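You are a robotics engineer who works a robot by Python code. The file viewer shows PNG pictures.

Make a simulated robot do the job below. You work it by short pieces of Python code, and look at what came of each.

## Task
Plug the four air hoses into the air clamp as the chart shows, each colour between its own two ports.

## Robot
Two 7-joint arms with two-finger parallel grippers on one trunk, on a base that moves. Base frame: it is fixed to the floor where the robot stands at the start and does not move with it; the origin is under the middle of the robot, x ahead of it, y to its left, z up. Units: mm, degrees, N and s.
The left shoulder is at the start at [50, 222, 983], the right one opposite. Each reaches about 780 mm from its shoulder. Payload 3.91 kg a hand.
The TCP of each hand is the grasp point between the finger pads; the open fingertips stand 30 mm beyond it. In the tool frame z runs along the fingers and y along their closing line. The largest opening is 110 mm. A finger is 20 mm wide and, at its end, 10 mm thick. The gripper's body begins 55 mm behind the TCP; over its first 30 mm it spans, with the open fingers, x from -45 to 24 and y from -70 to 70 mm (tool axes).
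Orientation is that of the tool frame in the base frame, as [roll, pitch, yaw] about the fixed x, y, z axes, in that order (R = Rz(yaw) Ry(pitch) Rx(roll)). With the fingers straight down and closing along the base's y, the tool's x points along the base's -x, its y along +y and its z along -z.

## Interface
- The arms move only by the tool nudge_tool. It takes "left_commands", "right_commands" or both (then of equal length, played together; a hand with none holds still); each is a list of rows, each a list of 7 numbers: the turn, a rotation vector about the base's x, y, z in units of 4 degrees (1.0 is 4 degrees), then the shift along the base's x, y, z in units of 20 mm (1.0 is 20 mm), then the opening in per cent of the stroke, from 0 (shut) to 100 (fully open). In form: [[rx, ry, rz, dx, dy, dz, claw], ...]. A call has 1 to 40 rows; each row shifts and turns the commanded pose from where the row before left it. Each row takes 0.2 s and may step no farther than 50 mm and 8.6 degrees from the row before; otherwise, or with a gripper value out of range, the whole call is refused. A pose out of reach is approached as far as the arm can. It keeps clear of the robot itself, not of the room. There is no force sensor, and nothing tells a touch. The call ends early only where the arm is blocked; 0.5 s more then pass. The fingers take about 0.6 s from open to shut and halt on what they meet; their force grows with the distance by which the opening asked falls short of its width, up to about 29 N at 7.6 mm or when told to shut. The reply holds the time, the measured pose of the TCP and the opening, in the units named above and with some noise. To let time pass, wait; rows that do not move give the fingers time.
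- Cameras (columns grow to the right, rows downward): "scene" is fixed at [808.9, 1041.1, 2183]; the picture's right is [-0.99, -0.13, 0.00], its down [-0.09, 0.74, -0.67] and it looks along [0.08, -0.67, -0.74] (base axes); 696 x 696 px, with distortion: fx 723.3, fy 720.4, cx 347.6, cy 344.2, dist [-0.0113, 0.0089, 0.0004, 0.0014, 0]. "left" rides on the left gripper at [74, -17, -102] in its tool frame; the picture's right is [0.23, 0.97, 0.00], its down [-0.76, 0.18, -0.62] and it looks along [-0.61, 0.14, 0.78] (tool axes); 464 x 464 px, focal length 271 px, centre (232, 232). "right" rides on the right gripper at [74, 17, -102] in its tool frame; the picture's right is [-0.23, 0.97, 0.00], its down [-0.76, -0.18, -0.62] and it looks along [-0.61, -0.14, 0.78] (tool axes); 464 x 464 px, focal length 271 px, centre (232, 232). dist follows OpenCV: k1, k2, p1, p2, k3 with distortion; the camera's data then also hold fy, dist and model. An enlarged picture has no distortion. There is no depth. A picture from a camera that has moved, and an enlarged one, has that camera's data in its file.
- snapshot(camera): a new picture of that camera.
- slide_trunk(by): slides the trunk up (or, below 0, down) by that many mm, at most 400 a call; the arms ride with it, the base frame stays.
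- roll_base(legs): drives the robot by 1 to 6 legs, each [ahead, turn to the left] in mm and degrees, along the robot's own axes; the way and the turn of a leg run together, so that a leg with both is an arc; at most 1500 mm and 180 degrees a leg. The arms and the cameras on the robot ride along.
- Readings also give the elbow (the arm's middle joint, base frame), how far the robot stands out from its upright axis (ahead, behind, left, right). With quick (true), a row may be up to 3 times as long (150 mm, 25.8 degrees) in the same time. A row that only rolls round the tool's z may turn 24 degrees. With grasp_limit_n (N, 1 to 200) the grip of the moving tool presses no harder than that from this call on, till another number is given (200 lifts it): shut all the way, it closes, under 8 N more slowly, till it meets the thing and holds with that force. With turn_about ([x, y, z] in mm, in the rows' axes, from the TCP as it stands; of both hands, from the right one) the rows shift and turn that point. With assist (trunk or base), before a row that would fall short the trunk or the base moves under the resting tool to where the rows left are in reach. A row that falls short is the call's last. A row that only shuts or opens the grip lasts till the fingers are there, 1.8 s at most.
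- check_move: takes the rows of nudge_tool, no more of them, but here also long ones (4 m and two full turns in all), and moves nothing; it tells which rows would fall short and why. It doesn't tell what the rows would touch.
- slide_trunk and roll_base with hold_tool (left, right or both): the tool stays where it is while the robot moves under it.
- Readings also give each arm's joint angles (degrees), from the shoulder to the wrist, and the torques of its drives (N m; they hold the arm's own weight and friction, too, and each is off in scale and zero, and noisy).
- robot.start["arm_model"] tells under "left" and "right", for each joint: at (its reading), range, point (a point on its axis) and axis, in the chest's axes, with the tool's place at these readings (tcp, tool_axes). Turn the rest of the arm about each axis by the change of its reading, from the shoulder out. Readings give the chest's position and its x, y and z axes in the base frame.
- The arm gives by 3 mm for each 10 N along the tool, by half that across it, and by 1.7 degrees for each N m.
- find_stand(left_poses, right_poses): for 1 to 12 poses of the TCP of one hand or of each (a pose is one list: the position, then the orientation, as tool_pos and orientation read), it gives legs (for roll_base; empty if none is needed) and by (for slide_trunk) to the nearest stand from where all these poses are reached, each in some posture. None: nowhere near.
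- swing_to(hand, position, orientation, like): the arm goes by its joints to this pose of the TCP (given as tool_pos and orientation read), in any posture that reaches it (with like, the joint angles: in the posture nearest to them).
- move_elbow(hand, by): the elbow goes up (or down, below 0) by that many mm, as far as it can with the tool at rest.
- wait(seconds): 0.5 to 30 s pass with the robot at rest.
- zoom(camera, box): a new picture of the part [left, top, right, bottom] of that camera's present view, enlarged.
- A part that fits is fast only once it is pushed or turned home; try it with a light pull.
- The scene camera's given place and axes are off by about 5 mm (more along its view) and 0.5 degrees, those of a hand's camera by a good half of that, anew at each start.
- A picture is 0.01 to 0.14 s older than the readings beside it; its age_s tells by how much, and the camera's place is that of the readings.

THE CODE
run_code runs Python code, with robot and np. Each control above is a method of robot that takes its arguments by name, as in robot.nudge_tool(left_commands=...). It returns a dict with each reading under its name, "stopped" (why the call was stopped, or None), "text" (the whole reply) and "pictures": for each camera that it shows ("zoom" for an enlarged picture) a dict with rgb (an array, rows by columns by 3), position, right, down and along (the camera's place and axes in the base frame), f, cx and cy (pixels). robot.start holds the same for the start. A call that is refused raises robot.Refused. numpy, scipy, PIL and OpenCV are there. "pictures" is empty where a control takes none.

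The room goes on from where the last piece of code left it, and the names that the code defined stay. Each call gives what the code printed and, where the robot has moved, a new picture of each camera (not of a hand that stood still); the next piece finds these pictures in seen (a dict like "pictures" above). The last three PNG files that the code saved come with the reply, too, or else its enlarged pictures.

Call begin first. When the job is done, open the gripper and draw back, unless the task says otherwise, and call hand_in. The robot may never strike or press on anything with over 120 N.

Request:
begin()

```text
The code runs in /workdir/runs/start0.
t: 0.0
left_tool_pos: [434.8, 96.5, 1130.1]
left_orientation: [180.0, 0.0, 179.9]
left_finger_gap: 110.1
left_joint angles: [134.6, 15.7, -96.8, 60.3, -53.7, 115.2, -129.6]
left_joint torques: [17.45, 0.2, 4.69, -3.13, 0.02, 0.03, -0.07]
left_elbow: [261.3, 281.5, 1187.4]
right_tool_pos: [365.0, -290.2, 1121.1]
right_orientation: [179.9, 0.0, 179.9]
right_finger_gap: 110.1
right_joint angles: [-14.7, 139.0, 43.4, 84.8, -42.1, 108.5, -151.1]
right_joint torques: [7.18, 4.9, 4.12, -3.62, -0.04, -0.03, -0.02]
right_elbow: [123.4, -408.3, 1205.7]
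trunk travel left (down, up): [-225.0, 257.0]
robot x, y, heading: [-4.3, -0.2, -0.2]
stands out: [483.0, 293.0, 350.0, 481.0]
chest position: [-0.5, -0.1, 983.4]
chest axes: [[1.0, 0.0, 0.0], [0.0, 1.0, 0.0], [0.0, 0.0, 1.0]]
at 0 s; pictures: scene, right, left
```

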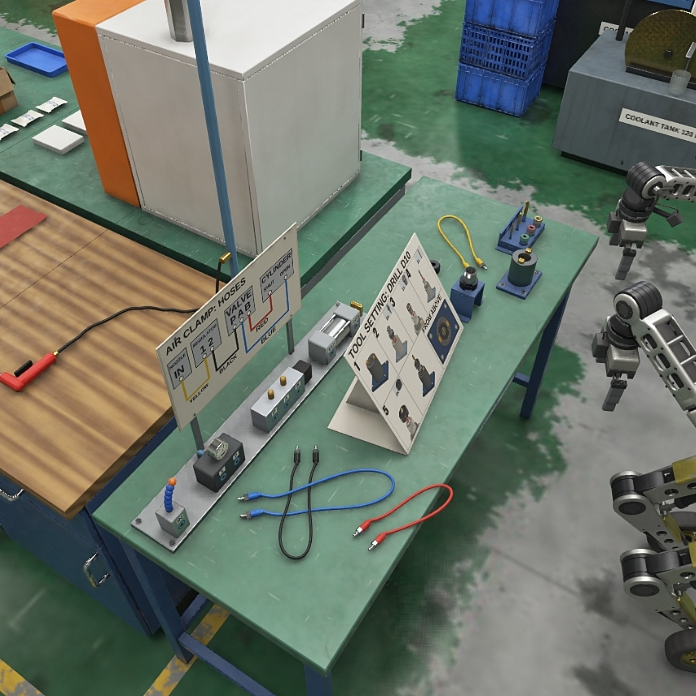

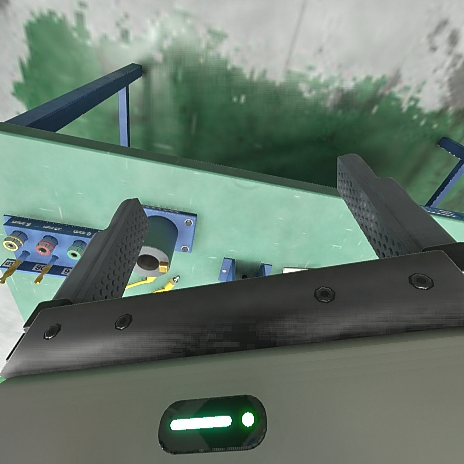

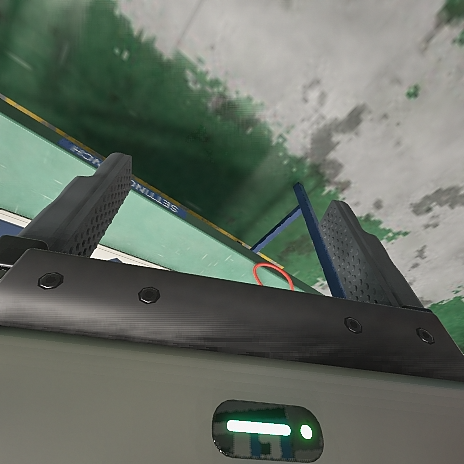

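```python
from PIL import Image
import json
def sv(p,name):
    Image.fromarray(np.asarray(p['rgb']).astype('uint8')).save(name)
Z={}
for n,b in [('chart',[145,215,325,435]),('clamp',[120,370,320,570]),('hoses',[220,420,470,600])]:
    r=robot.zoom(camera='scene',box=b)
    Z[n]=r['pictures']['zoom']
    sv(Z[n],n+'.png')
    print({k:v for k,v in Z[n].items() if k!='rgb'},Z[n]['rgb'].shape)
print(robot.start.keys())
print(robot.start['arm_model'])
print(robot.start['text'])
```

```text
{'position': array([ 808.9, 1041.1, 2183. ]), 'right': array([-0.992, -0.126,  0.   ]), 'down': array([-0.0934,  0.7356, -0.6709]), 'along': array([ 0.0845, -0.6656, -0.7415]), 'f': 2274.7, 'cx': 702.8, 'cy': 408.6, 'age_s': 0.119} (696, 696, 3)
{'position': array([ 808.9, 1041.1, 2183. ]), 'right': array([-0.992, -0.126,  0.   ]), 'down': array([-0.0934,  0.7356, -0.6709]), 'along': array([ 0.0845, -0.6656, -0.7415]), 'f': 2500.4, 'cx': 790.5, 'cy': -89.7, 'age_s': 0.119} (696, 696, 3)
{'position': array([ 808.9, 1041.1, 2183. ]), 'right': array([-0.992, -0.126,  0.   ]), 'down': array([-0.0934,  0.7356, -0.6709]), 'along': array([ 0.0845, -0.6656, -0.7415]), 'f': 2010.9, 'cx': 355.8, 'cy': -115.5, 'age_s': 0.119} (696, 696, 3)
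dict_keys(['stopped', 'text', 't', 'left_tool_pos', 'left_orientation', 'left_finger_gap', 'left_joint angles', 'left_joint torques', 'left_elbow', 'right_tool_pos', 'right_orientation', 'right_finger_gap', 'right_joint angles', 'right_joint torques', 'right_elbow', 'trunk travel left (down, up)', 'robot x, y, heading', 'stands out', 'chest position', 'chest axes', 'pictures', 'arm_model'])
{'left': {'at': [134.57, 15.67, -96.76, 60.33, -53.74, 115.16, -129.64], 'range': [[-66.0, 170.0], [-23.0, 147.0], [-147.0, 147.0], [2.0, 144.0], [-164.0, 164.0], [-115.0, 115.0], [-172.0, 172.0]], 'point': [[50.0, 157.8, 0.0], [50.0, 222.2, 0.0], [111.2, 246.4, 60.3], [259.6, 283.5, 203.2], [322.0, 233.4, 253.1], [435.1, 96.9, 336.3], [435.1, 96.9, 281.3]], 'axis': [[0.0, -1.0, 0.0], [-0.7018, 0.0, 0.7124], [-0.6859, -0.2701, -0.6757], [0.6743, 0.1133, -0.7297], [-0.5773, 0.6971, -0.4252], [0.7701, 0.6379, 0.0002], [-0.0001, -0.0001, 1.0]], 'slides': [False, False, False, False, False, False, False], 'tcp': [435.1, 96.9, 146.3], 'tool_axes': [[-1.0, 0.0001, -0.0001], [0.0001, 1.0, 0.0001], [0.0001, 0.0001, -1.0]]}, 'right': {'at': [-14.68, 138.99, 43.43, 84.81, -42.08, 108.49, -151.1], 'range': [[-66.0, 170.0], [-23.0, 147.0], [-147.0, 147.0], [2.0, 144.0], [-164.0, 164.0], [-115.0, 115.0], [-172.0, 172.0]], 'point': [[50.0, -157.8, 0.0], [50.0, -222.2, 0.0], [67.1, -280.8, 65.2], [123.2, -407.1, 222.3], [202.1, -379.0, 265.6], [364.8, -289.5, 327.8], [364.9, -289.5, 272.8]], 'axis': [[0.0, -1.0, 0.0], [-0.9674, 0.0, 0.2534], [0.1912, -0.6562, 0.73], [-0.5443, 0.548, 0.6352], [0.8308, 0.4573, 0.3174], [-0.4821, 0.8761, -0.0004], [0.0005, -0.0001, -1.0]], 'slides': [False, False, False, False, False, False, False], 'tcp': [364.9, -289.5, 137.8], 'tool_axes': [[-1.0, 0.0013, -0.0005],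 [0.0013, 1.0, -0.0001], [0.0005, -0.0001, -1.0]]}}
t: 0.0
left_tool_pos: [434.8, 96.5, 1130.1]
left_orientation: [180.0, 0.0, 179.9]
left_finger_gap: 110.1
left_joint angles: [134.6, 15.7, -96.8, 60.3, -53.7, 115.2, -129.6]
left_joint torques: [17.45, 0.2, 4.69, -3.13, 0.02, 0.03, -0.07]
left_elbow: [261.3, 281.5, 1187.4]
right_tool_pos: [365.0, -290.2, 1121.1]
right_orientation: [179.9, 0.0, 179.9]
right_finger_gap: 110.1
right_joint angles: [-14.7, 139.0, 43.4, 84.8, -42.1, 108.5, -151.1]
right_joint torques: [7.18, 4.9, 4.12, -3.62, -0.04, -0.03, -0.02]
right_elbow: [123.4, -408.3, 1205.7]
trunk travel left (down, up): [-225.0, 257.0]
robot x, y, heading: [-4.3, -0.2, -0.2]
stands out: [483.0, 293.0, 350.0, 481.0]
chest position: [-0.5, -0.1, 983.4]
chest axes: [[1.0, 0.0, 0.0], [0.0, 1.0, 0.0], [0.0, 0.0, 1.0]]
at 0 s; pictures: chart.png, clamp.png, hoses.png
```

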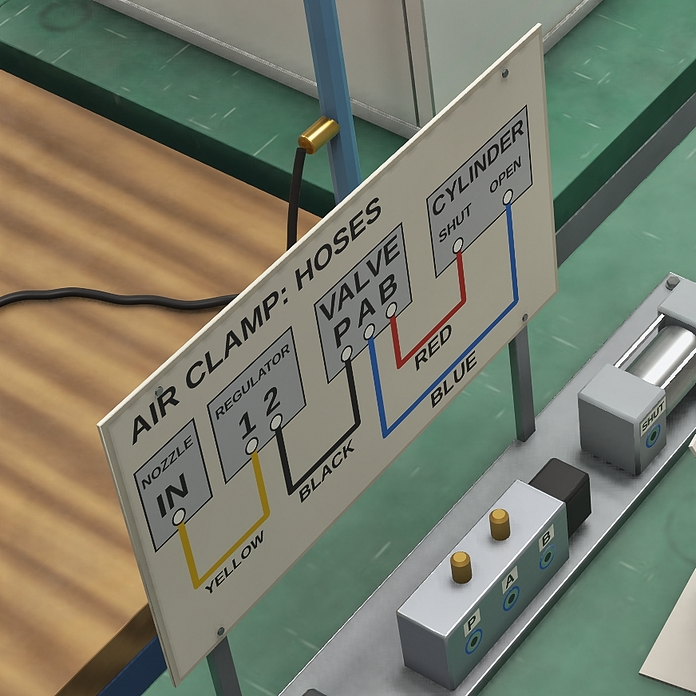

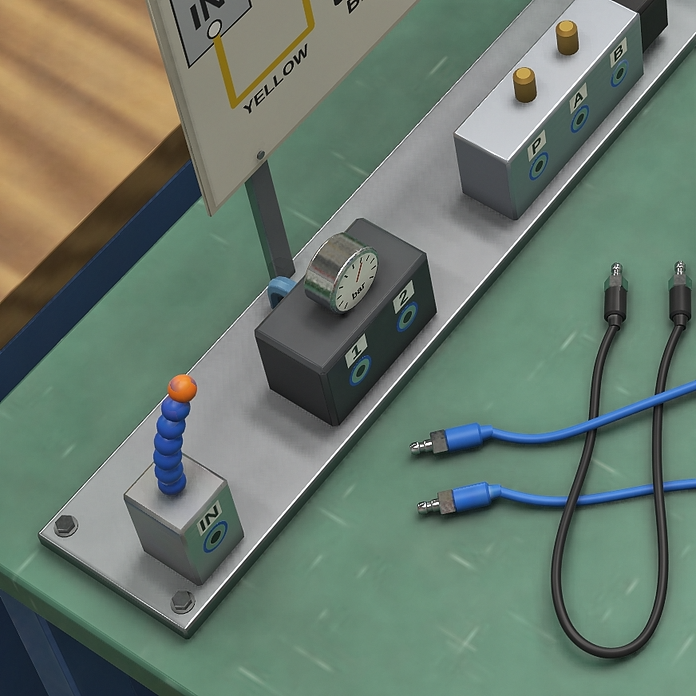

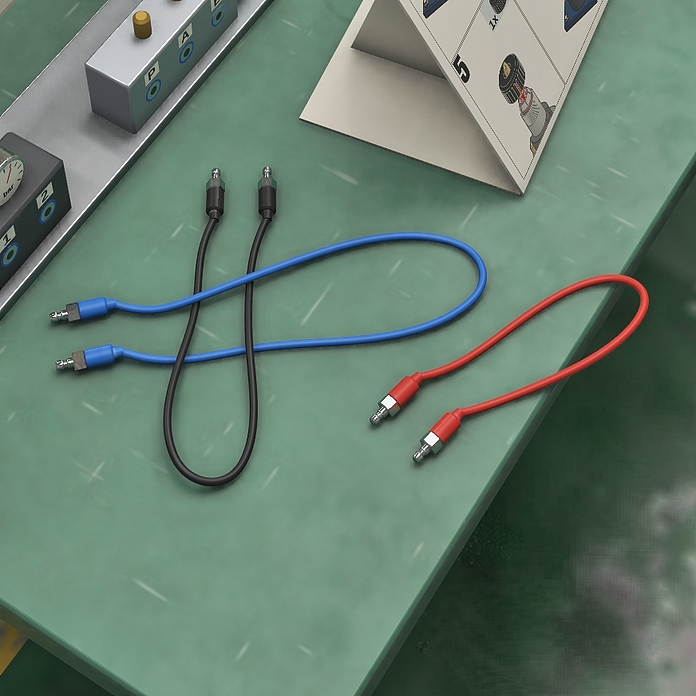

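```python
for n,b in [('cyl',[240,280,400,440]),('far',[400,160,600,360]),('cross',[230,435,360,565])]:
    r=robot.zoom(camera='scene',box=b)
    Z[n]=r['pictures']['zoom']
    sv(Z[n],n+'.png')
    print({k:v for k,v in Z[n].items() if k!='rgb'},Z[n]['rgb'].shape)
print({k:{kk:vv for kk,vv in v.items() if kk!='rgb'} for k,v in robot.start['pictures'].items()})
```

```text
{'position': array([ 808.9, 1041.1, 2183. ]), 'right': array([-0.992, -0.126,  0.   ]), 'down': array([-0.0934,  0.7356, -0.6709]), 'along': array([ 0.0845, -0.6656, -0.7415]), 'f': 3132.2, 'cx': 467.8, 'cy': 279.3, 'age_s': 0.119} (696, 696, 3)
{'position': array([ 808.9, 1041.1, 2183. ]), 'right': array([-0.992, -0.126,  0.   ]), 'down': array([-0.0934,  0.7356, -0.6709]), 'along': array([ 0.0845, -0.6656, -0.7415]), 'f': 2504.5, 'cx': -179.8, 'cy': 641.1, 'age_s': 0.119} (696, 696, 3)
{'position': array([ 808.9, 1041.1, 2183. ]), 'right': array([-0.992, -0.126,  0.   ]), 'down': array([-0.0934,  0.7356, -0.6709]), 'along': array([ 0.0845, -0.6656, -0.7415]), 'f': 3848.8, 'cx': 628.6, 'cy': -485.2, 'age_s': 0.119} (696, 696, 3)
{'scene': {'position': array([ 808.9, 1041.1, 2183. ]), 'right': array([-0.992, -0.126,  0.   ]), 'down': array([-0.0934,  0.7356, -0.6709]), 'along': array([ 0.0845, -0.6656, -0.7415]), 'f': 723.3, 'cx': 347.6, 'cy': 344.2, 'fy': 720.4, 'dist': array([-0.0113,  0.0089,  0.0004,  0.0014,  0.    ]), 'model': 'radial', 'age_s': 0.119}, 'right': {'position': array([ 292.5, -270.9, 1222.9]), 'right': array([2.296e-01, 9.732e-01, 9.000e-04]), 'down': array([ 0.7609, -0.18  ,  0.6234]), 'along': array([ 0.6069, -0.1425, -0.7819]), 'f': 271.3, 'cx': 232.0, 'cy': 232.0, 'age_s': 0.101}, 'left': {'position': array([ 362.5,   79.7, 1232.2]), 'right': array([-0.2281,  0.9737,  0.    ]),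 'down': array([0.7614, 0.1784, 0.6232]), 'along': array([ 0.6067,  0.1422, -0.7821]), 'f': 271.3, 'cx': 232.0, 'cy': 232.0, 'age_s': 0.1}}
at 0 s; pictures: cyl.png, far.png, cross.png
```

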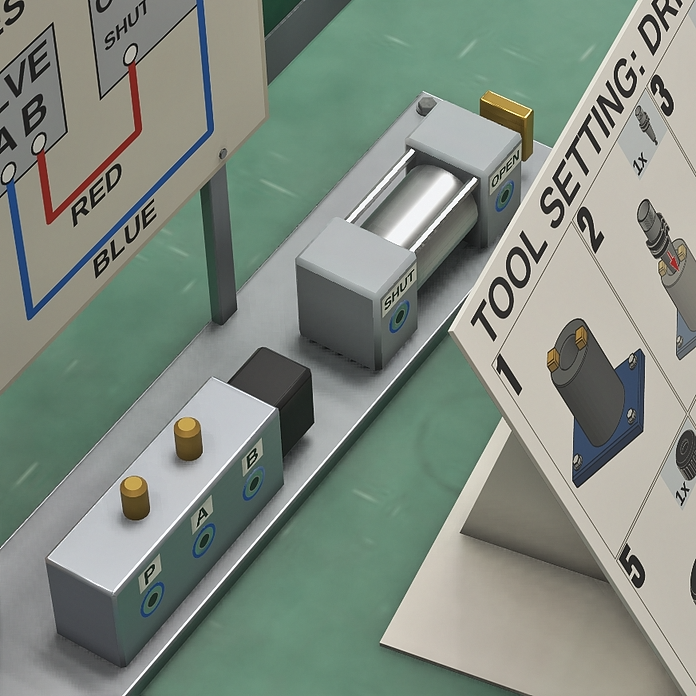

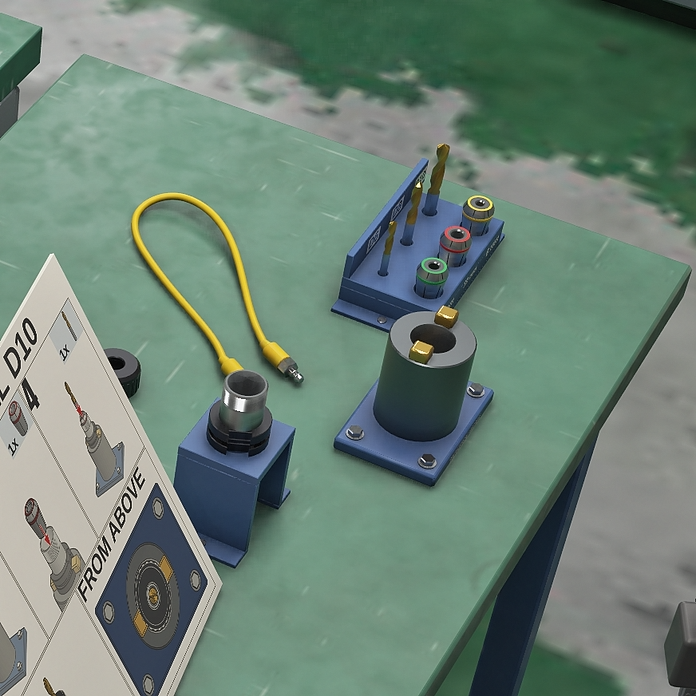

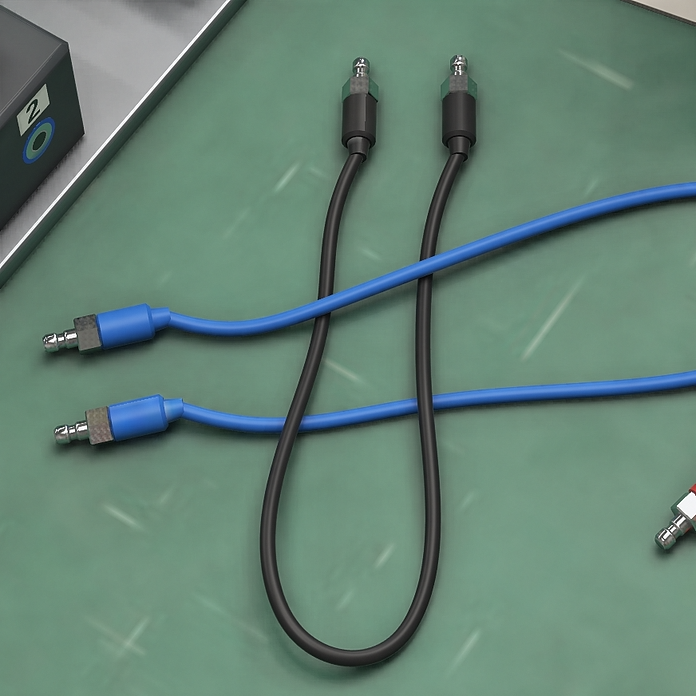

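```python
import cv2
from scipy.spatial.transform import Rotation as Rot
np.set_printoptions(precision=1,suppress=True,linewidth=150)
def ray(p,u,v):
    f=p['f'];fy=p.get('fy',f)
    if 'dist' in p and p['dist'] is not None:
        K=np.array([[f,0,p['cx']],[0,fy,p['cy']],[0,0,1]])
        x,y=cv2.undistortPoints(np.array([[[u,v]]],float),K,np.array(p['dist'])).ravel()
    else:
        x=(u-p['cx'])/f;y=(v-p['cy'])/fy
    d=np.array(p['along'])+x*np.array(p['right'])+y*np.array(p['down'])
    return np.array(p['position'],float),d/np.linalg.norm(d)
def onz(p,u,v,z):
    o,d=ray(p,u,v);return o+d*(z-o[2])/d[2]
def tri(obs):
    A=np.zeros((3,3));b=np.zeros(3)
    rs=[ray(*o) for o in obs]
    for o,d in rs:
        M=np.eye(3)-np.outer(d,d);A+=M;b+=M@o
    X=np.linalg.solve(A,b)
    return X,[round(float(np.linalg.norm(np.cross(X-o,d))),1) for o,d in rs]
def proj(p,X):
    v=np.array(X,float)-np.array(p['position'])
    z=v@np.array(p['along'])
    return np.array([p['cx']+p['f']*(v@np.array(p['right']))/z,p['cy']+p.get('fy',p['f'])*(v@np.array(p['down']))/z])
S0=robot.start['pictures']
print(tri([(S0['right'],11,243),(Z['far'],479,203)]))
print(tri([(S0['right'],43,247),(Z['far'],457,234)]))
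print(tri([(S0['right'],188,222),(Z['far'],428,459)]))
print(tri([(S0['right'],178,277),(Z['far'],299,380)]))
```

```text
(array([ 480.2, -661.4,  903.9]), [4.1, 4.1])
(array([ 499.7, -621. ,  902. ]), [4.2, 4.2])
(array([ 527.2, -395.5,  864.1]), [7.4, 7.4])
(array([ 626.2, -445.9,  887.4]), [5.9, 5.9])
at 0 s; pictures: none, as the robot has not moved
```

```python
sc=S0['scene']
for zt in (850,870):
  print('zt',zt)
  for n,(p,u,v) in {'t_near_left':(sc,328,670),'t_near_right':(sc,598,238),'t_far_right':(sc,424,177),'t_far_left':(sc,92,515),
   'plate_fl':(Z['clamp'],187,638),'plate_bl':(Z['clamp'],40,545),
   'card_bl':(Z['hoses'],300,119),'card_fl':(Z['hoses'],523,194),
   'bk1tip':(Z['cross'],362,58),'bk2tip':(Z['cross'],459,55),'bl1tip':(Z['cross'],43,343),'bl2tip':(Z['cross'],55,435),
   'r1tip':(Z['hoses'],372,421),'r2tip':(Z['hoses'],416,461),'y1tip':(Z['far'],301,381),'yU':(Z['far'],160,195),'blU':(Z['hoses'],485,280),'bkU':(Z['hoses'],210,485),'rU':(Z['hoses'],640,285)}.items():
    print(n,onz(p,u,v,zt))
  for n,(p,u,v) in {'IN':(Z['clamp'],215,537),'1':(Z['clamp'],360,372),'2':(Z['clamp'],406,318),'P':(Z['cyl'],152,601),'A':(Z['cyl'],204,540),'B':(Z['cyl'],254,482),'SHUT':(Z['cyl'],400,317),'OPEN':(Z['cyl'],505,196)}.items():
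    print(n,onz(p,u,v,zt+35))
print(tri([(S0['left'],255,265),(Z['hoses'],620,277)]))
```

```text
zt 850
t_near_left [897.4 621.6 850. ]
t_near_right [ 300.3 -655.5  850. ]
t_far_right [ 812.2 -892.9  850. ]
t_far_left [1421.5  381.   850. ]
plate_fl [1231.2  441.9  850. ]
plate_bl [1333.1  396.3  850. ]
card_bl [973.4 103.9 850. ]
card_fl [789.4 152.9 850. ]
bk1tip [1032.1  159.5  850. ]
bk2tip [992.5 152.9 850. ]
bl1tip [1132.9  306.6  850. ]
bl2tip [1119.3  345.   850. ]
r1tip [883.6 360.  850. ]
r2tip [848.9 386.6 850. ]
y1tip [ 617.9 -479.1  850. ]
yU [ 737.2 -702.8  850. ]
blU [812.6 233.7 850. ]
bkU [990.8 422.9 850. ]
rU [695.7 223.3 850. ]
IN [1221.9  395.8  885. ]
1 [1166.  279.  885.]
2 [1147.3  238.3  885. ]
P [1089.1  116.4  885. ]
A [1069.8   74.5  885. ]
B [1050.6   33.4  885. ]
SHUT [990.5 -91.4 885. ]
OPEN [ 943.8 -190.5  885. ]
zt 870
t_near_left [896.1 627.9 870. ]
t_near_right [ 307.9 -630.1  870. ]
t_far_right [ 812.1 -863.9  870. ]
t_far_left [1412.3  390.9  870. ]
plate_fl [1224.8  450.9  870. ]
plate_bl [1325.2  406.   870. ]
card_bl [970.9 118.  870. ]
card_fl [789.7 166.3 870. ]
bk1tip [1028.8  172.7  870. ]
bk2tip [989.8 166.2 870. ]
bl1tip [1128.1  317.6  870. ]
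bl2tip [1114.6  355.5  870. ]
r1tip [882.5 370.2 870. ]
r2tip [848.3 396.5 870. ]
y1tip [ 620.8 -456.3  870. ]
yU [ 738.3 -676.6  870. ]
blU [812.5 245.9 870. ]
bkU [988.1 432.2 870. ]
rU [697.4 235.6 870. ]
IN [1215.5  405.8  905. ]
1 [1160.5  290.8  905. ]
2 [1142.1  250.7  905. ]
P [1084.8  130.6  905. ]
A [1065.8   89.4  905. ]
B [1046.9   48.9  905. ]
SHUT [987.7 -74.  905. ]
OPEN [ 941.7 -171.6  905. ]
(array([716.3, 215.1, 856.6]), [7.9, 7.9])
at 0 s; pictures: none, as the robot has not moved
```

```python
def st(r):
    for k in ['stopped','t','left_tool_pos','left_orientation','left_finger_gap','left_joint angles','left_elbow','right_tool_pos','right_orientation','right_finger_gap','right_joint angles','right_elbow','robot x, y, heading','chest position','stands out']:
        if k in r: print(k,r[k])
r=robot.slide_trunk(by=150)
r=robot.roll_base(legs=[[0,65],[560,0],[0,-90]])
st(r)
```

```text
stopped None
t 12.4
left_tool_pos [670.7, 407.9, 1280.3]
left_orientation [180.0, 0.0, 154.2]
left_finger_gap 110.1
left_joint angles [134.7, 15.3, -96.8, 59.4, -53.8, 115.6, -130.0]
left_elbow [591.5, 649.2, 1335.6]
right_tool_pos [440.9, 90.3, 1270.9]
right_orientation [-180.0, -0.1, 154.2]
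right_finger_gap 110.1
right_joint angles [-14.7, 139.2, 43.4, 84.3, -41.9, 108.7, -151.3]
right_elbow [170.0, 90.4, 1353.7]
robot x, y, heading [235.9, 509.3, -25.7]
chest position [238.1, 509.9, 1131.4]
stands out [483.0, 293.0, 348.0, 480.0]
at 12 s; pictures: scene, right, left
```

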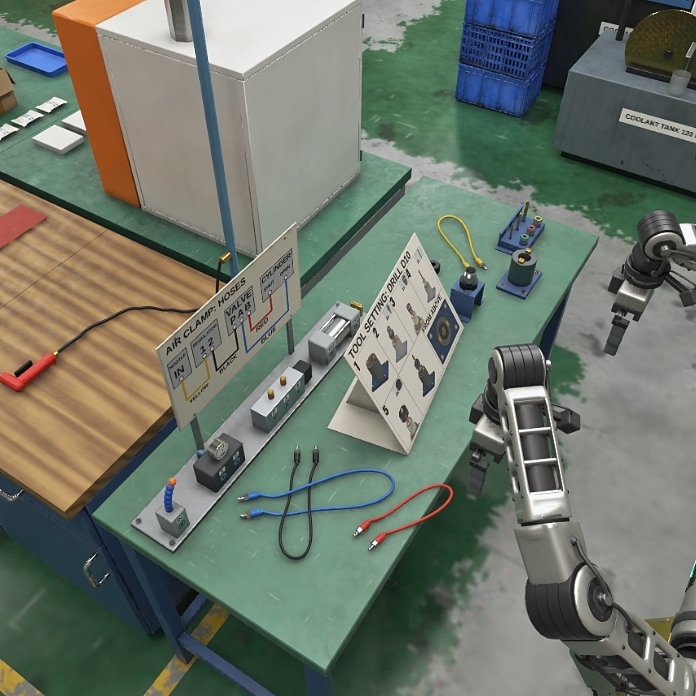

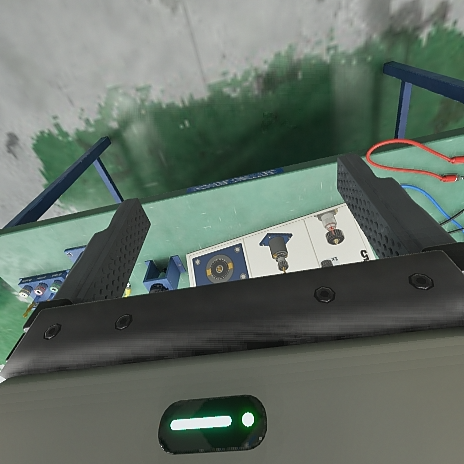

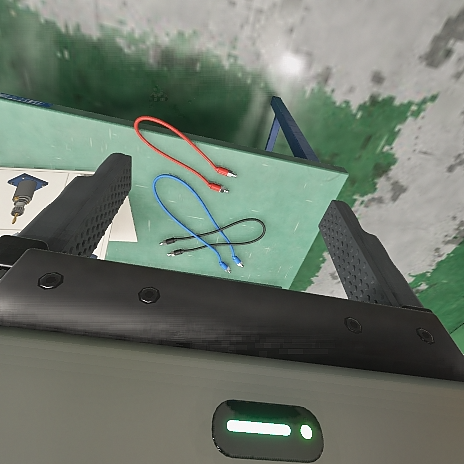

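```python
H=np.radians(-25.0)
A_=np.array([np.cos(H),np.sin(H),0]);L_=np.array([-np.sin(H),np.cos(H),0]);Z_=np.array([0,0,1.])
TB=np.stack([A_,L_,Z_],1)
def W(a,l=None,z=None):
    v=np.array(a,float) if l is None else np.array([a,l,z],float)
    return TB@v
def T(p): return TB.T@np.array(p,float)
last=r
GR={'left':100.,'right':100.}
def upd(r):
    global last
    last=r
    if r.get('stopped'): print('STOPPED',r['stopped'])
    return r
def pose(h,r=None):
    r=r or last
    return np.array(r[h+'_tool_pos'],float),Rot.from_euler('xyz',r[h+'_orientation'],degrees=True).as_matrix()
def RT(yaw=0,tilt=0,roll=0):
    # yaw: heading of -tool x relative to table frame; tilt: fingers lean toward that heading; roll about heading
    R0=np.array([[-1,0,0],[0,1,0],[0,0,-1.]])
    return TB@Rot.from_euler('z',yaw,degrees=True).as_matrix()@Rot.from_euler('x',roll,degrees=True).as_matrix()@Rot.from_euler('y',-tilt,degrees=True).as_matrix()@R0
def eul(R): return Rot.from_matrix(R).as_euler('xyz',degrees=True).tolist()
def mkrows(p0,R0,wps,g,step=30,dstep=6):
    rows=[]
    for p,R in wps:
        if R is None:R=R0
        if p is None:p=p0
        rv=Rot.from_matrix(R@R0.T).as_rotvec(degrees=True);d=np.array(p)-p0
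        n=max(1,int(np.ceil(max(np.linalg.norm(d)/step,np.linalg.norm(rv)/dstep))))
        rows+=[list(map(float,list(rv/n/4)+list(d/n/20)+[g]))]*n
        p0=np.array(p);R0=R
    return rows
def go(h,wps,g=None,step=30,dstep=6,**kw):
    if g is not None: GR[h]=g
    p0,R0=pose(h)
    rows=mkrows(p0,R0,wps,GR[h],step,dstep)
    for i in range(0,len(rows),40):
        r=upd(robot.nudge_tool(**{h+'_commands':rows[i:i+40]},**kw))
        if r.get('stopped'):break
    return r
def chk(h,wps,step=30,dstep=6):
    p0,R0=pose(h)
    rows=mkrows(p0,R0,wps,GR[h],step,dstep)
    r=robot.check_move(**{h+'_commands':rows});return r['text']
def show(h=None):
    for hh in ([h] if h else ['left','right']):
        p,R=pose(hh);Rt=TB.T@R
        print(hh,'T',T(p),'z',np.round(Rt[:,2],3).tolist(),'x',np.round(Rt[:,0],3).tolist(),'gap',last[hh+'_finger_gap'],'elb',T(last[hh+'_elbow']),'q',last[hh+'_joint angles'])
    print('chest',T(last['chest position']),'base',last['robot x, y, heading'],'t',last['t'])
def ony(p,u,v,y):
    o,d=ray(p,u,v);return o+d*(y-o[1])/d[1]
for uv in [(610,495),(621,578),(666,650)]:
    print(ony(sc,*uv,60),ony(sc,*uv,200))
show()
print(chk('left',[(W(480,700,1200),RT(0,25))]))
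```

```text
[289.8  60.  630.3] [363.8 200.  851.9]
[145.4  60.  198.7] [240.1 200.  481.9]
[-132.5   60.  -282.6] [  1.8 200.   69.2]
left T [ 435.5  653.1 1280.3] z [0.0, 0.0, -1.0] x [-1.0, 0.014, 0.0] gap 110.1 elb [ 261.7  838.4 1335.6] q [134.7, 15.3, -96.8, 59.4, -53.8, 115.6, -130.0]
right T [ 361.4  268.2 1270.9] z [-0.002, 0.0, -1.0] x [-1.0, 0.014, 0.002] gap 110.1 elb [ 115.9  153.8 1353.7] q [-14.7, 139.2, 43.4, 84.3, -41.9, 108.7, -151.3]
chest [   0.3  562.8 1131.4] base [235.9, 509.3, -25.7] t 12.4
every row is in reach
at 12 s; pictures: scene
```

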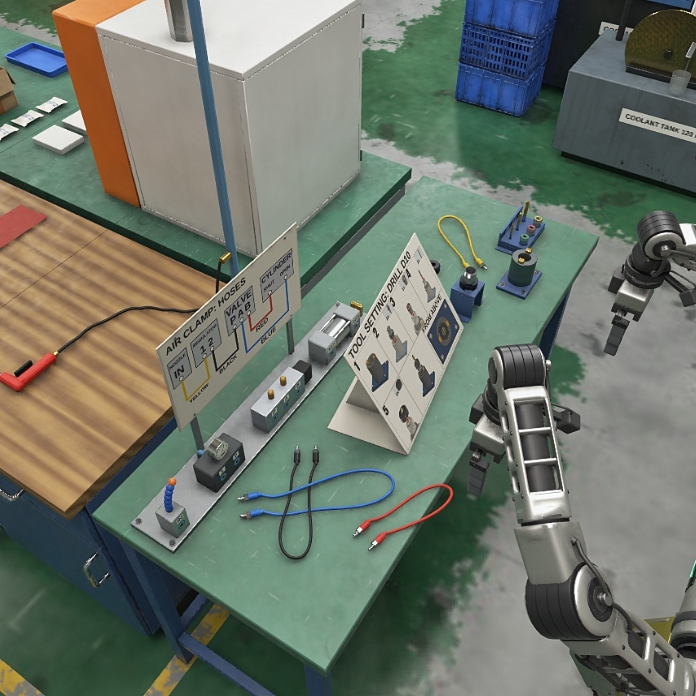

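```python
go('left',[(W(480,720,1260),RT(0,20))])
V={}
V['L1']=last['pictures']['left']
r=upd(robot.roll_base(legs=[[200,0]]))
show()
V['L2']=robot.snapshot(camera='left')['pictures']['left']
V['R2']=robot.snapshot(camera='right')['pictures']['right']
print(robot.snapshot(camera='left').keys())
```

```text
Traceback (most recent call last):
  File "code7", line 3, in <module>
    V['L1']=last['pictures']['left']
            ~~~~~~~~~~~~~~~~^^^^^^^^
KeyError: 'left'
at 14 s; pictures: scene, left
```

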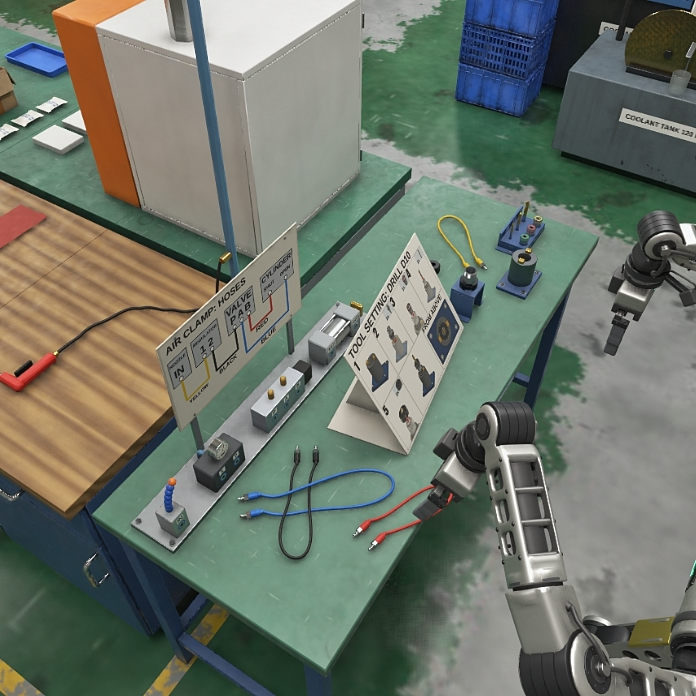

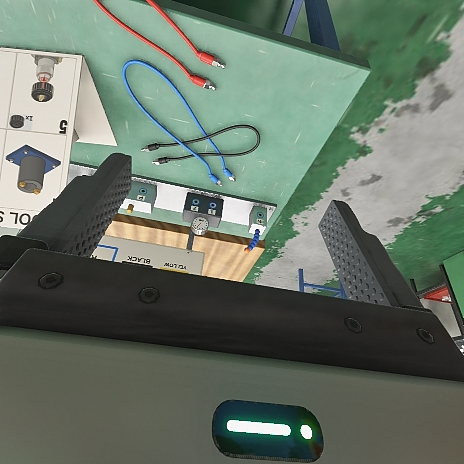

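```python
def snap(cam,box=None,name=None,rot=False):
    r=robot.snapshot(camera=cam) if box is None else robot.zoom(camera=cam,box=[float(b) for b in box])
    p=dict(r['pictures'][cam if box is None else 'zoom'])
    if cam!='scene':
        p['tool']=pose(cam,r if cam+'_tool_pos' in r else None);p['cam']=cam
    if name:
        V[name]=p;sv(p,name+'.png')
    return p
V={}
r0=robot.snapshot(camera='left');print(r0.keys(),r0['text'])
snap('left',[100,60,300,260],'L1z')
r=upd(robot.roll_base(legs=[[200,0]]))
show()
```

```text
dict_keys(['stopped', 'text', 'taken', 'pictures']) taken
left T [ 679.   717.7 1256.9] z [0.344, 0.002, -0.939] x [-0.939, -0.002, -0.344] gap 110.1 elb [ 435.7  912.3 1324.7] q [137.9, 30.6, -102.7, 78.6, -67.3, 96.9, -132.7]
right T [ 557.9  264.9 1269.7] z [-0.002, 0.0, -1.0] x [-1.0, 0.014, 0.002] gap 110.1 elb [ 314.8  151.2 1351.9] q [-14.6, 139.3, 43.4, 84.3, -42.0, 108.7, -151.3]
chest [ 197.9  560.  1130.9] base [413.1, 425.9, -25.6] t 15.7
at 16 s; pictures: scene, right, left, L1z.png
```

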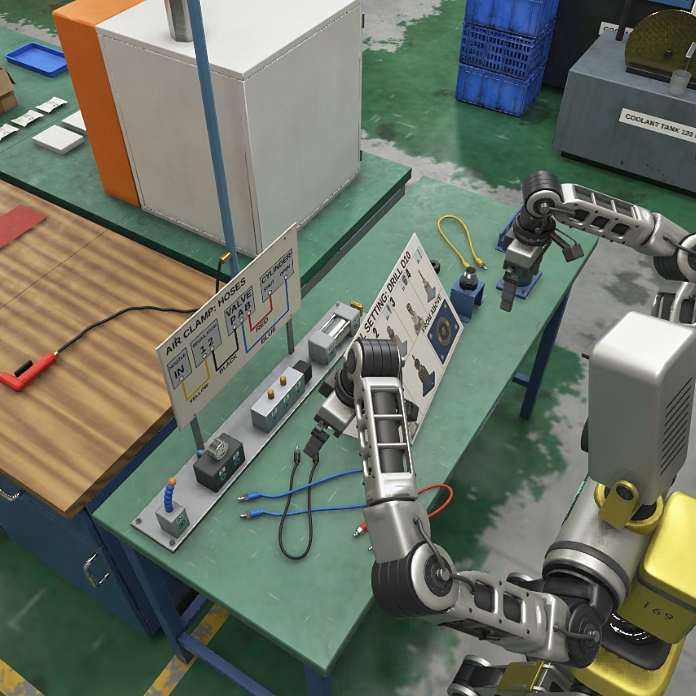

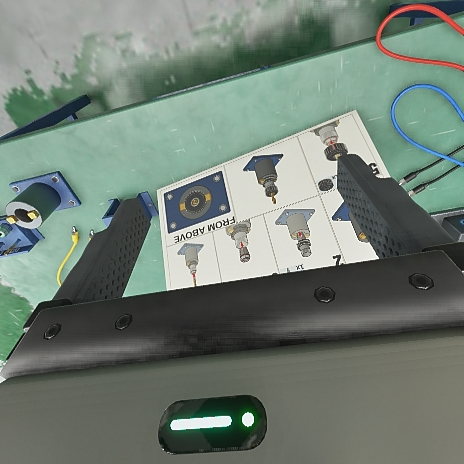

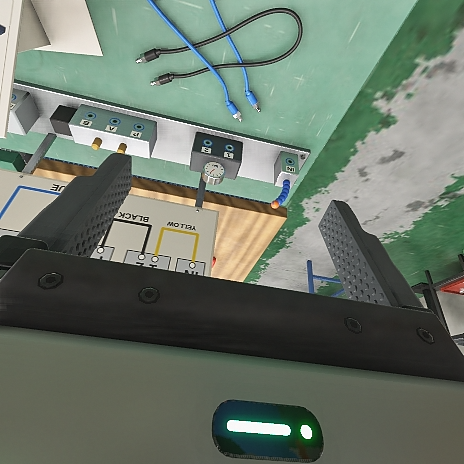

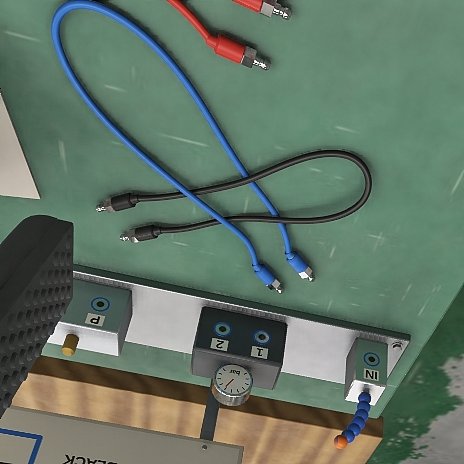

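```python
V['R2']=dict(seen['right']);V['L2']=dict(seen['left'])
def tt(obs):
    X,e=tri(obs);return T(X),e
print('IN',tt([(V['L1z'],371,359),(Z['clamp'],215,537)]))
print('1',tt([(V['L1z'],262,336),(Z['clamp'],360,372)]))
print('2',tt([(V['L1z'],222,329),(Z['clamp'],406,318)]))
print('P',tt([(V['L1z'],100,304),(Z['cyl'],152,601)]))
print('card bl',tt([(V['L1z'],39,198),(Z['hoses'],300,119)]),tt([(V['L2'],103,55),(Z['hoses'],300,119)]))
print('card fr',tt([(V['R2'],157,189),(sc,463,327)]))
print('card fl',tt([(V['R2'],355,109),(sc,409,454)]))
print('card tl',tt([(V['L2'],5,138),(sc,343,356)]))
snap('left',[0,0,200,200],'L2a');snap('left',[130,10,330,210],'L2b')
```

```text
IN (array([937.1, 874.2, 905.6]), [9.1, 9.1])
1 (array([933.5, 747.1, 907. ]), [8.1, 8.1])
2 (array([932.8, 703.1, 908.6]), [8.4, 8.4])
P (array([927.6, 573.2, 912.5]), [7.0, 7.0])
card bl (array([829.2, 515.1, 879.1]), [6.6, 6.6]) (array([825.9, 524.5, 893.6]), [7.0, 7.0])
card fr (array([723.9,  59.7, 855.4]), [5.5, 5.5])
card fl (array([656.9, 467.9, 852.5]), [7.4, 7.4])
card tl (array([ 788.4,  516.2, 1138.4]), [0.3, 0.3])
at 16 s; pictures: L2a.png, L2b.png
```

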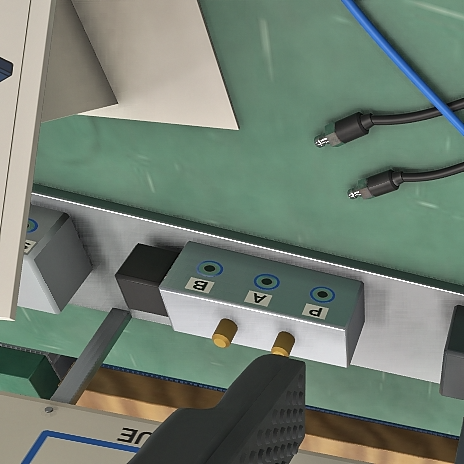

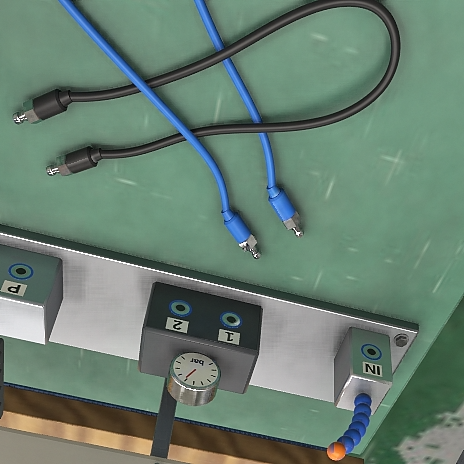

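```python
snap('scene',[440,440,696,696],'body')
Image.fromarray(S0['scene']['rgb'][440:696,540:696].astype('uint8')).resize((624,1024),Image.LANCZOS).save('body0.png')
snap('scene',[300,220,500,470],'card')
```

```text
at 16 s; pictures: body.png, body0.png, card.png
```

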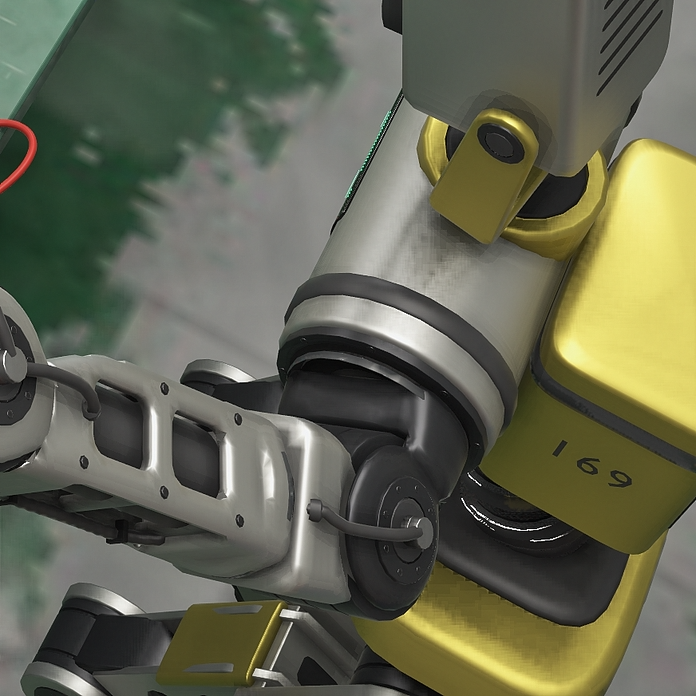

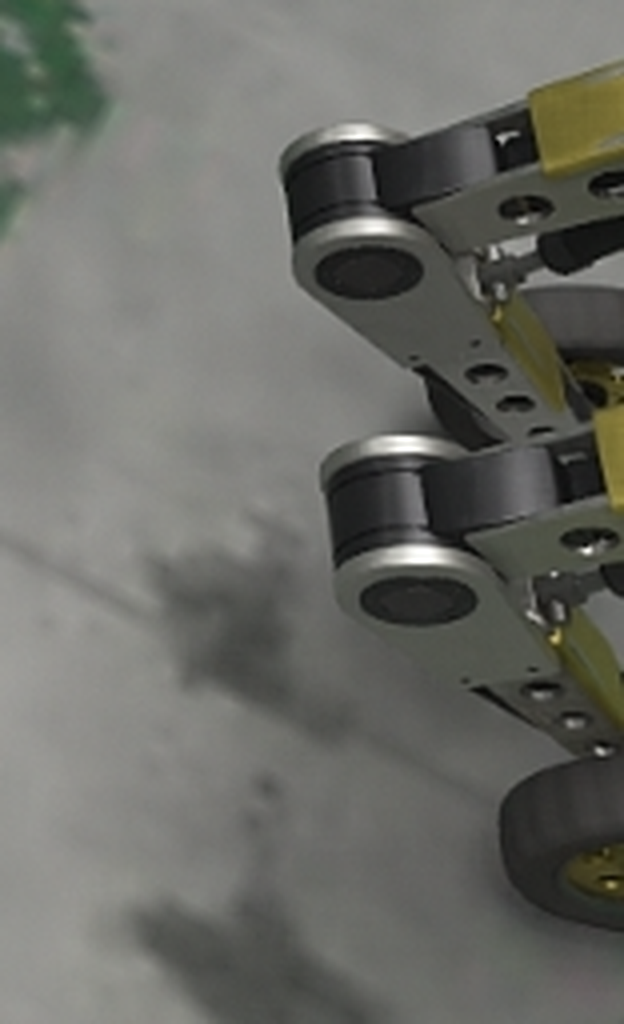

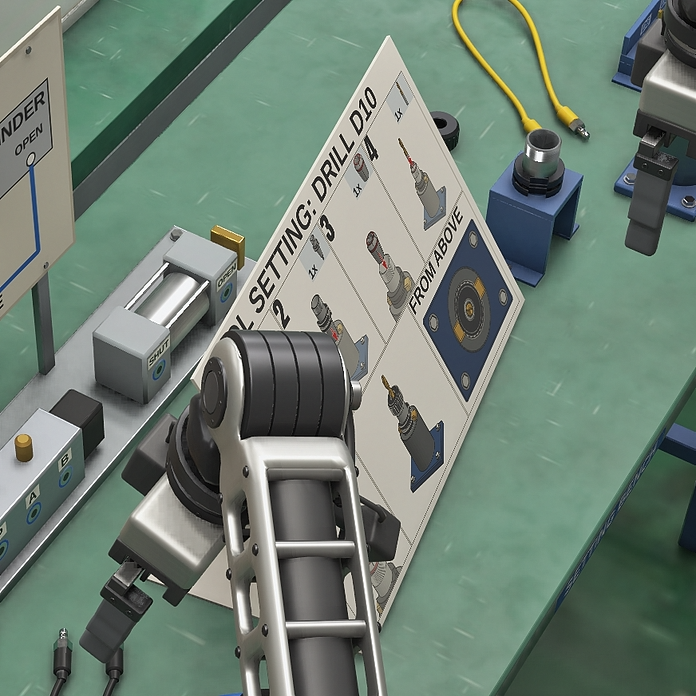

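```python
np.set_printoptions(precision=2,suppress=True,linewidth=150)
for i in range(4):
    r=upd(robot.wait(seconds=0.5));print(r['left_tool_pos'],r['left_orientation'],r['robot x, y, heading'],r['chest position'])
    p=snap('left');print(p['position'],p['along'].tolist(),p['right'].tolist())
r=upd(robot.roll_base(legs=[[120,0]]))
show()
go('left',[(W(790,740,1060),RT(0,15))])
show()
```

```text
[918.8, 363.5, 1257.1] [-180.0, 20.1, 155.1] [413.6, 425.6, -25.6] [416.2, 423.9, 1130.9]
[ 817.9  392.3 1328.5] [0.8207, -0.2261, -0.5247] [0.2178, 0.9728, -0.0784]
[918.9, 363.5, 1257.1] [-180.0, 20.1, 155.1] [412.1, 426.9, -25.8] [416.2, 423.8, 1130.9]
[ 818.   392.3 1328.5] [0.8207, -0.2261, -0.5247] [0.2178, 0.9728, -0.0785]
[918.9, 363.5, 1257.1] [-180.0, 20.1, 155.1] [412.0, 426.9, -25.8] [416.2, 423.8, 1130.9]
[ 818.   392.3 1328.5] [0.8207, -0.2261, -0.5247] [0.2178, 0.9728, -0.0785]
[918.9, 363.5, 1257.1] [-180.0, 20.1, 155.1] [412.0, 426.9, -25.8] [416.2, 423.8, 1130.9]
[ 818.   392.2 1328.5] [0.8207, -0.2261, -0.5247] [0.2179, 0.9728, -0.0784]
left T [ 795.61  715.14 1256.8 ] z [0.344, -0.0, -0.939] x [-0.939, 0.0, -0.344] gap 110.1 elb [ 548.7   911.71 1325.9 ] q [137.9, 30.6, -102.7, 78.6, -67.3, 96.9, -132.7]
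right T [ 675.8   264.82 1269.1 ] z [-0.002, 0.0, -1.0] x [-1.0, 0.014, 0.002] gap 110.1 elb [ 434.12  151.57 1354.8 ] q [-14.6, 139.3, 43.4, 84.3, -41.9, 108.7, -151.3]
chest [ 315.63  558.3  1130.8 ] base [517.6, 375.0, -25.8] t 19.2
left T [ 790.19  741.19 1061.4 ] z [0.259, -0.001, -0.966] x [-0.966, -0.002, -0.259] gap 110.1 elb [ 562.88  965.55 1251.  ] q [123.8, 43.5, -112.0, 104.1, -78.9, 78.5, -122.4]
right T [ 675.8   264.82 1269.3 ] z [-0.002, 0.0, -1.0] x [-1.0, 0.014, 0.002] gap 110.1 elb [ 434.12  151.57 1354.8 ] q [-14.7, 139.2, 43.4, 84.5, -42.0, 108.6, -151.2]
chest [ 315.08  559.48 1131.6 ] base [518.1, 374.8, -25.8] t 21.1
at 21 s; pictures: scene, right, left
```

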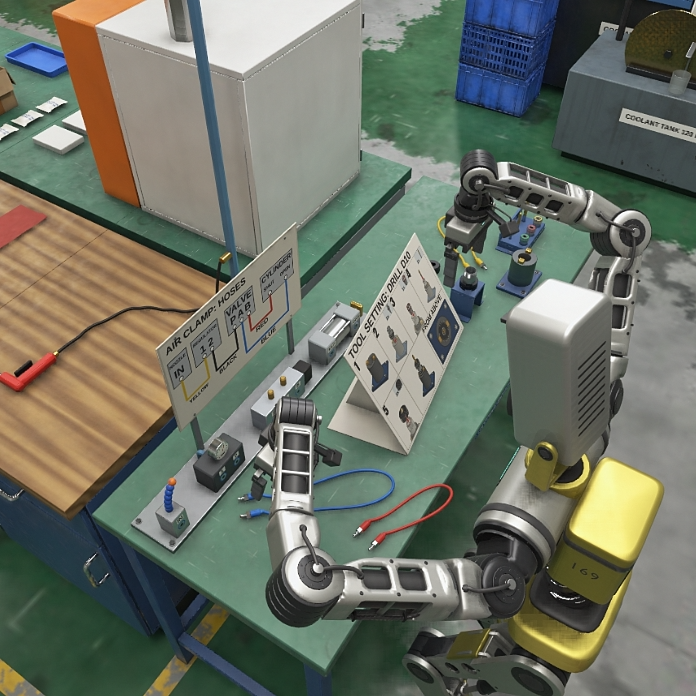

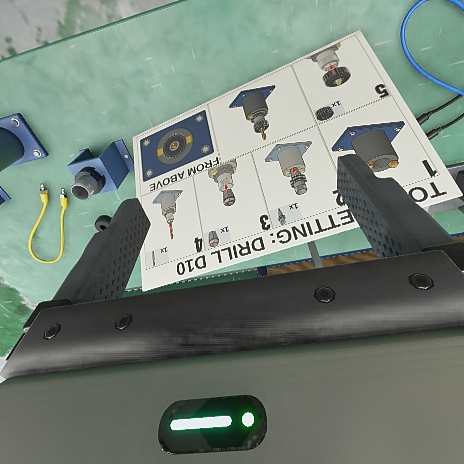

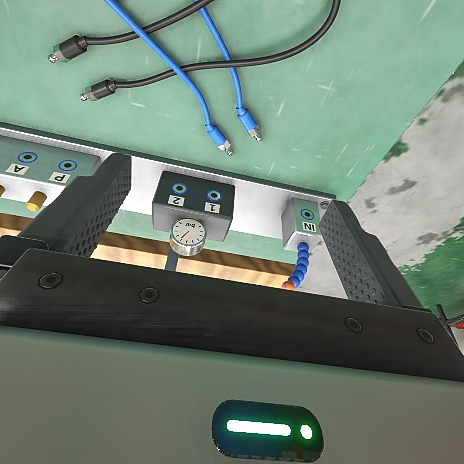

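```python
V['R3']=dict(seen['right'])
PORT={'IN':np.array([935,876,900.]),'1':np.array([933,748,900.]),'2':np.array([933,703,900.]),'P':np.array([932,573,900.]),'A':np.array([932,527,900.]),'B':np.array([932,482,900.]),'SHUT':np.array([932,344,900.]),'OPEN':np.array([932,236,900.])}
p=snap('left')
for k in PORT: print(k,proj(p,W(PORT[k])))
snap('left',[157,153,235,231],'a');snap('left',[190,95,280,185],'b');snap('left',[10,125,88,203],'c')
print(V['a']['f'],V['a']['cx'],V['a']['cy'])
```

```text
IN [314.64 211.92]
1 [219.59 191.45]
2 [183.41 184.09]
P [ 70.31 160.42]
A [ 26.97 151.58]
B [-17.29 142.56]
SHUT [-165.73  112.28]
OPEN [-297.41   85.43]
1613.9 446.2 469.9
at 21 s; pictures: a.png, b.png, c.png
```

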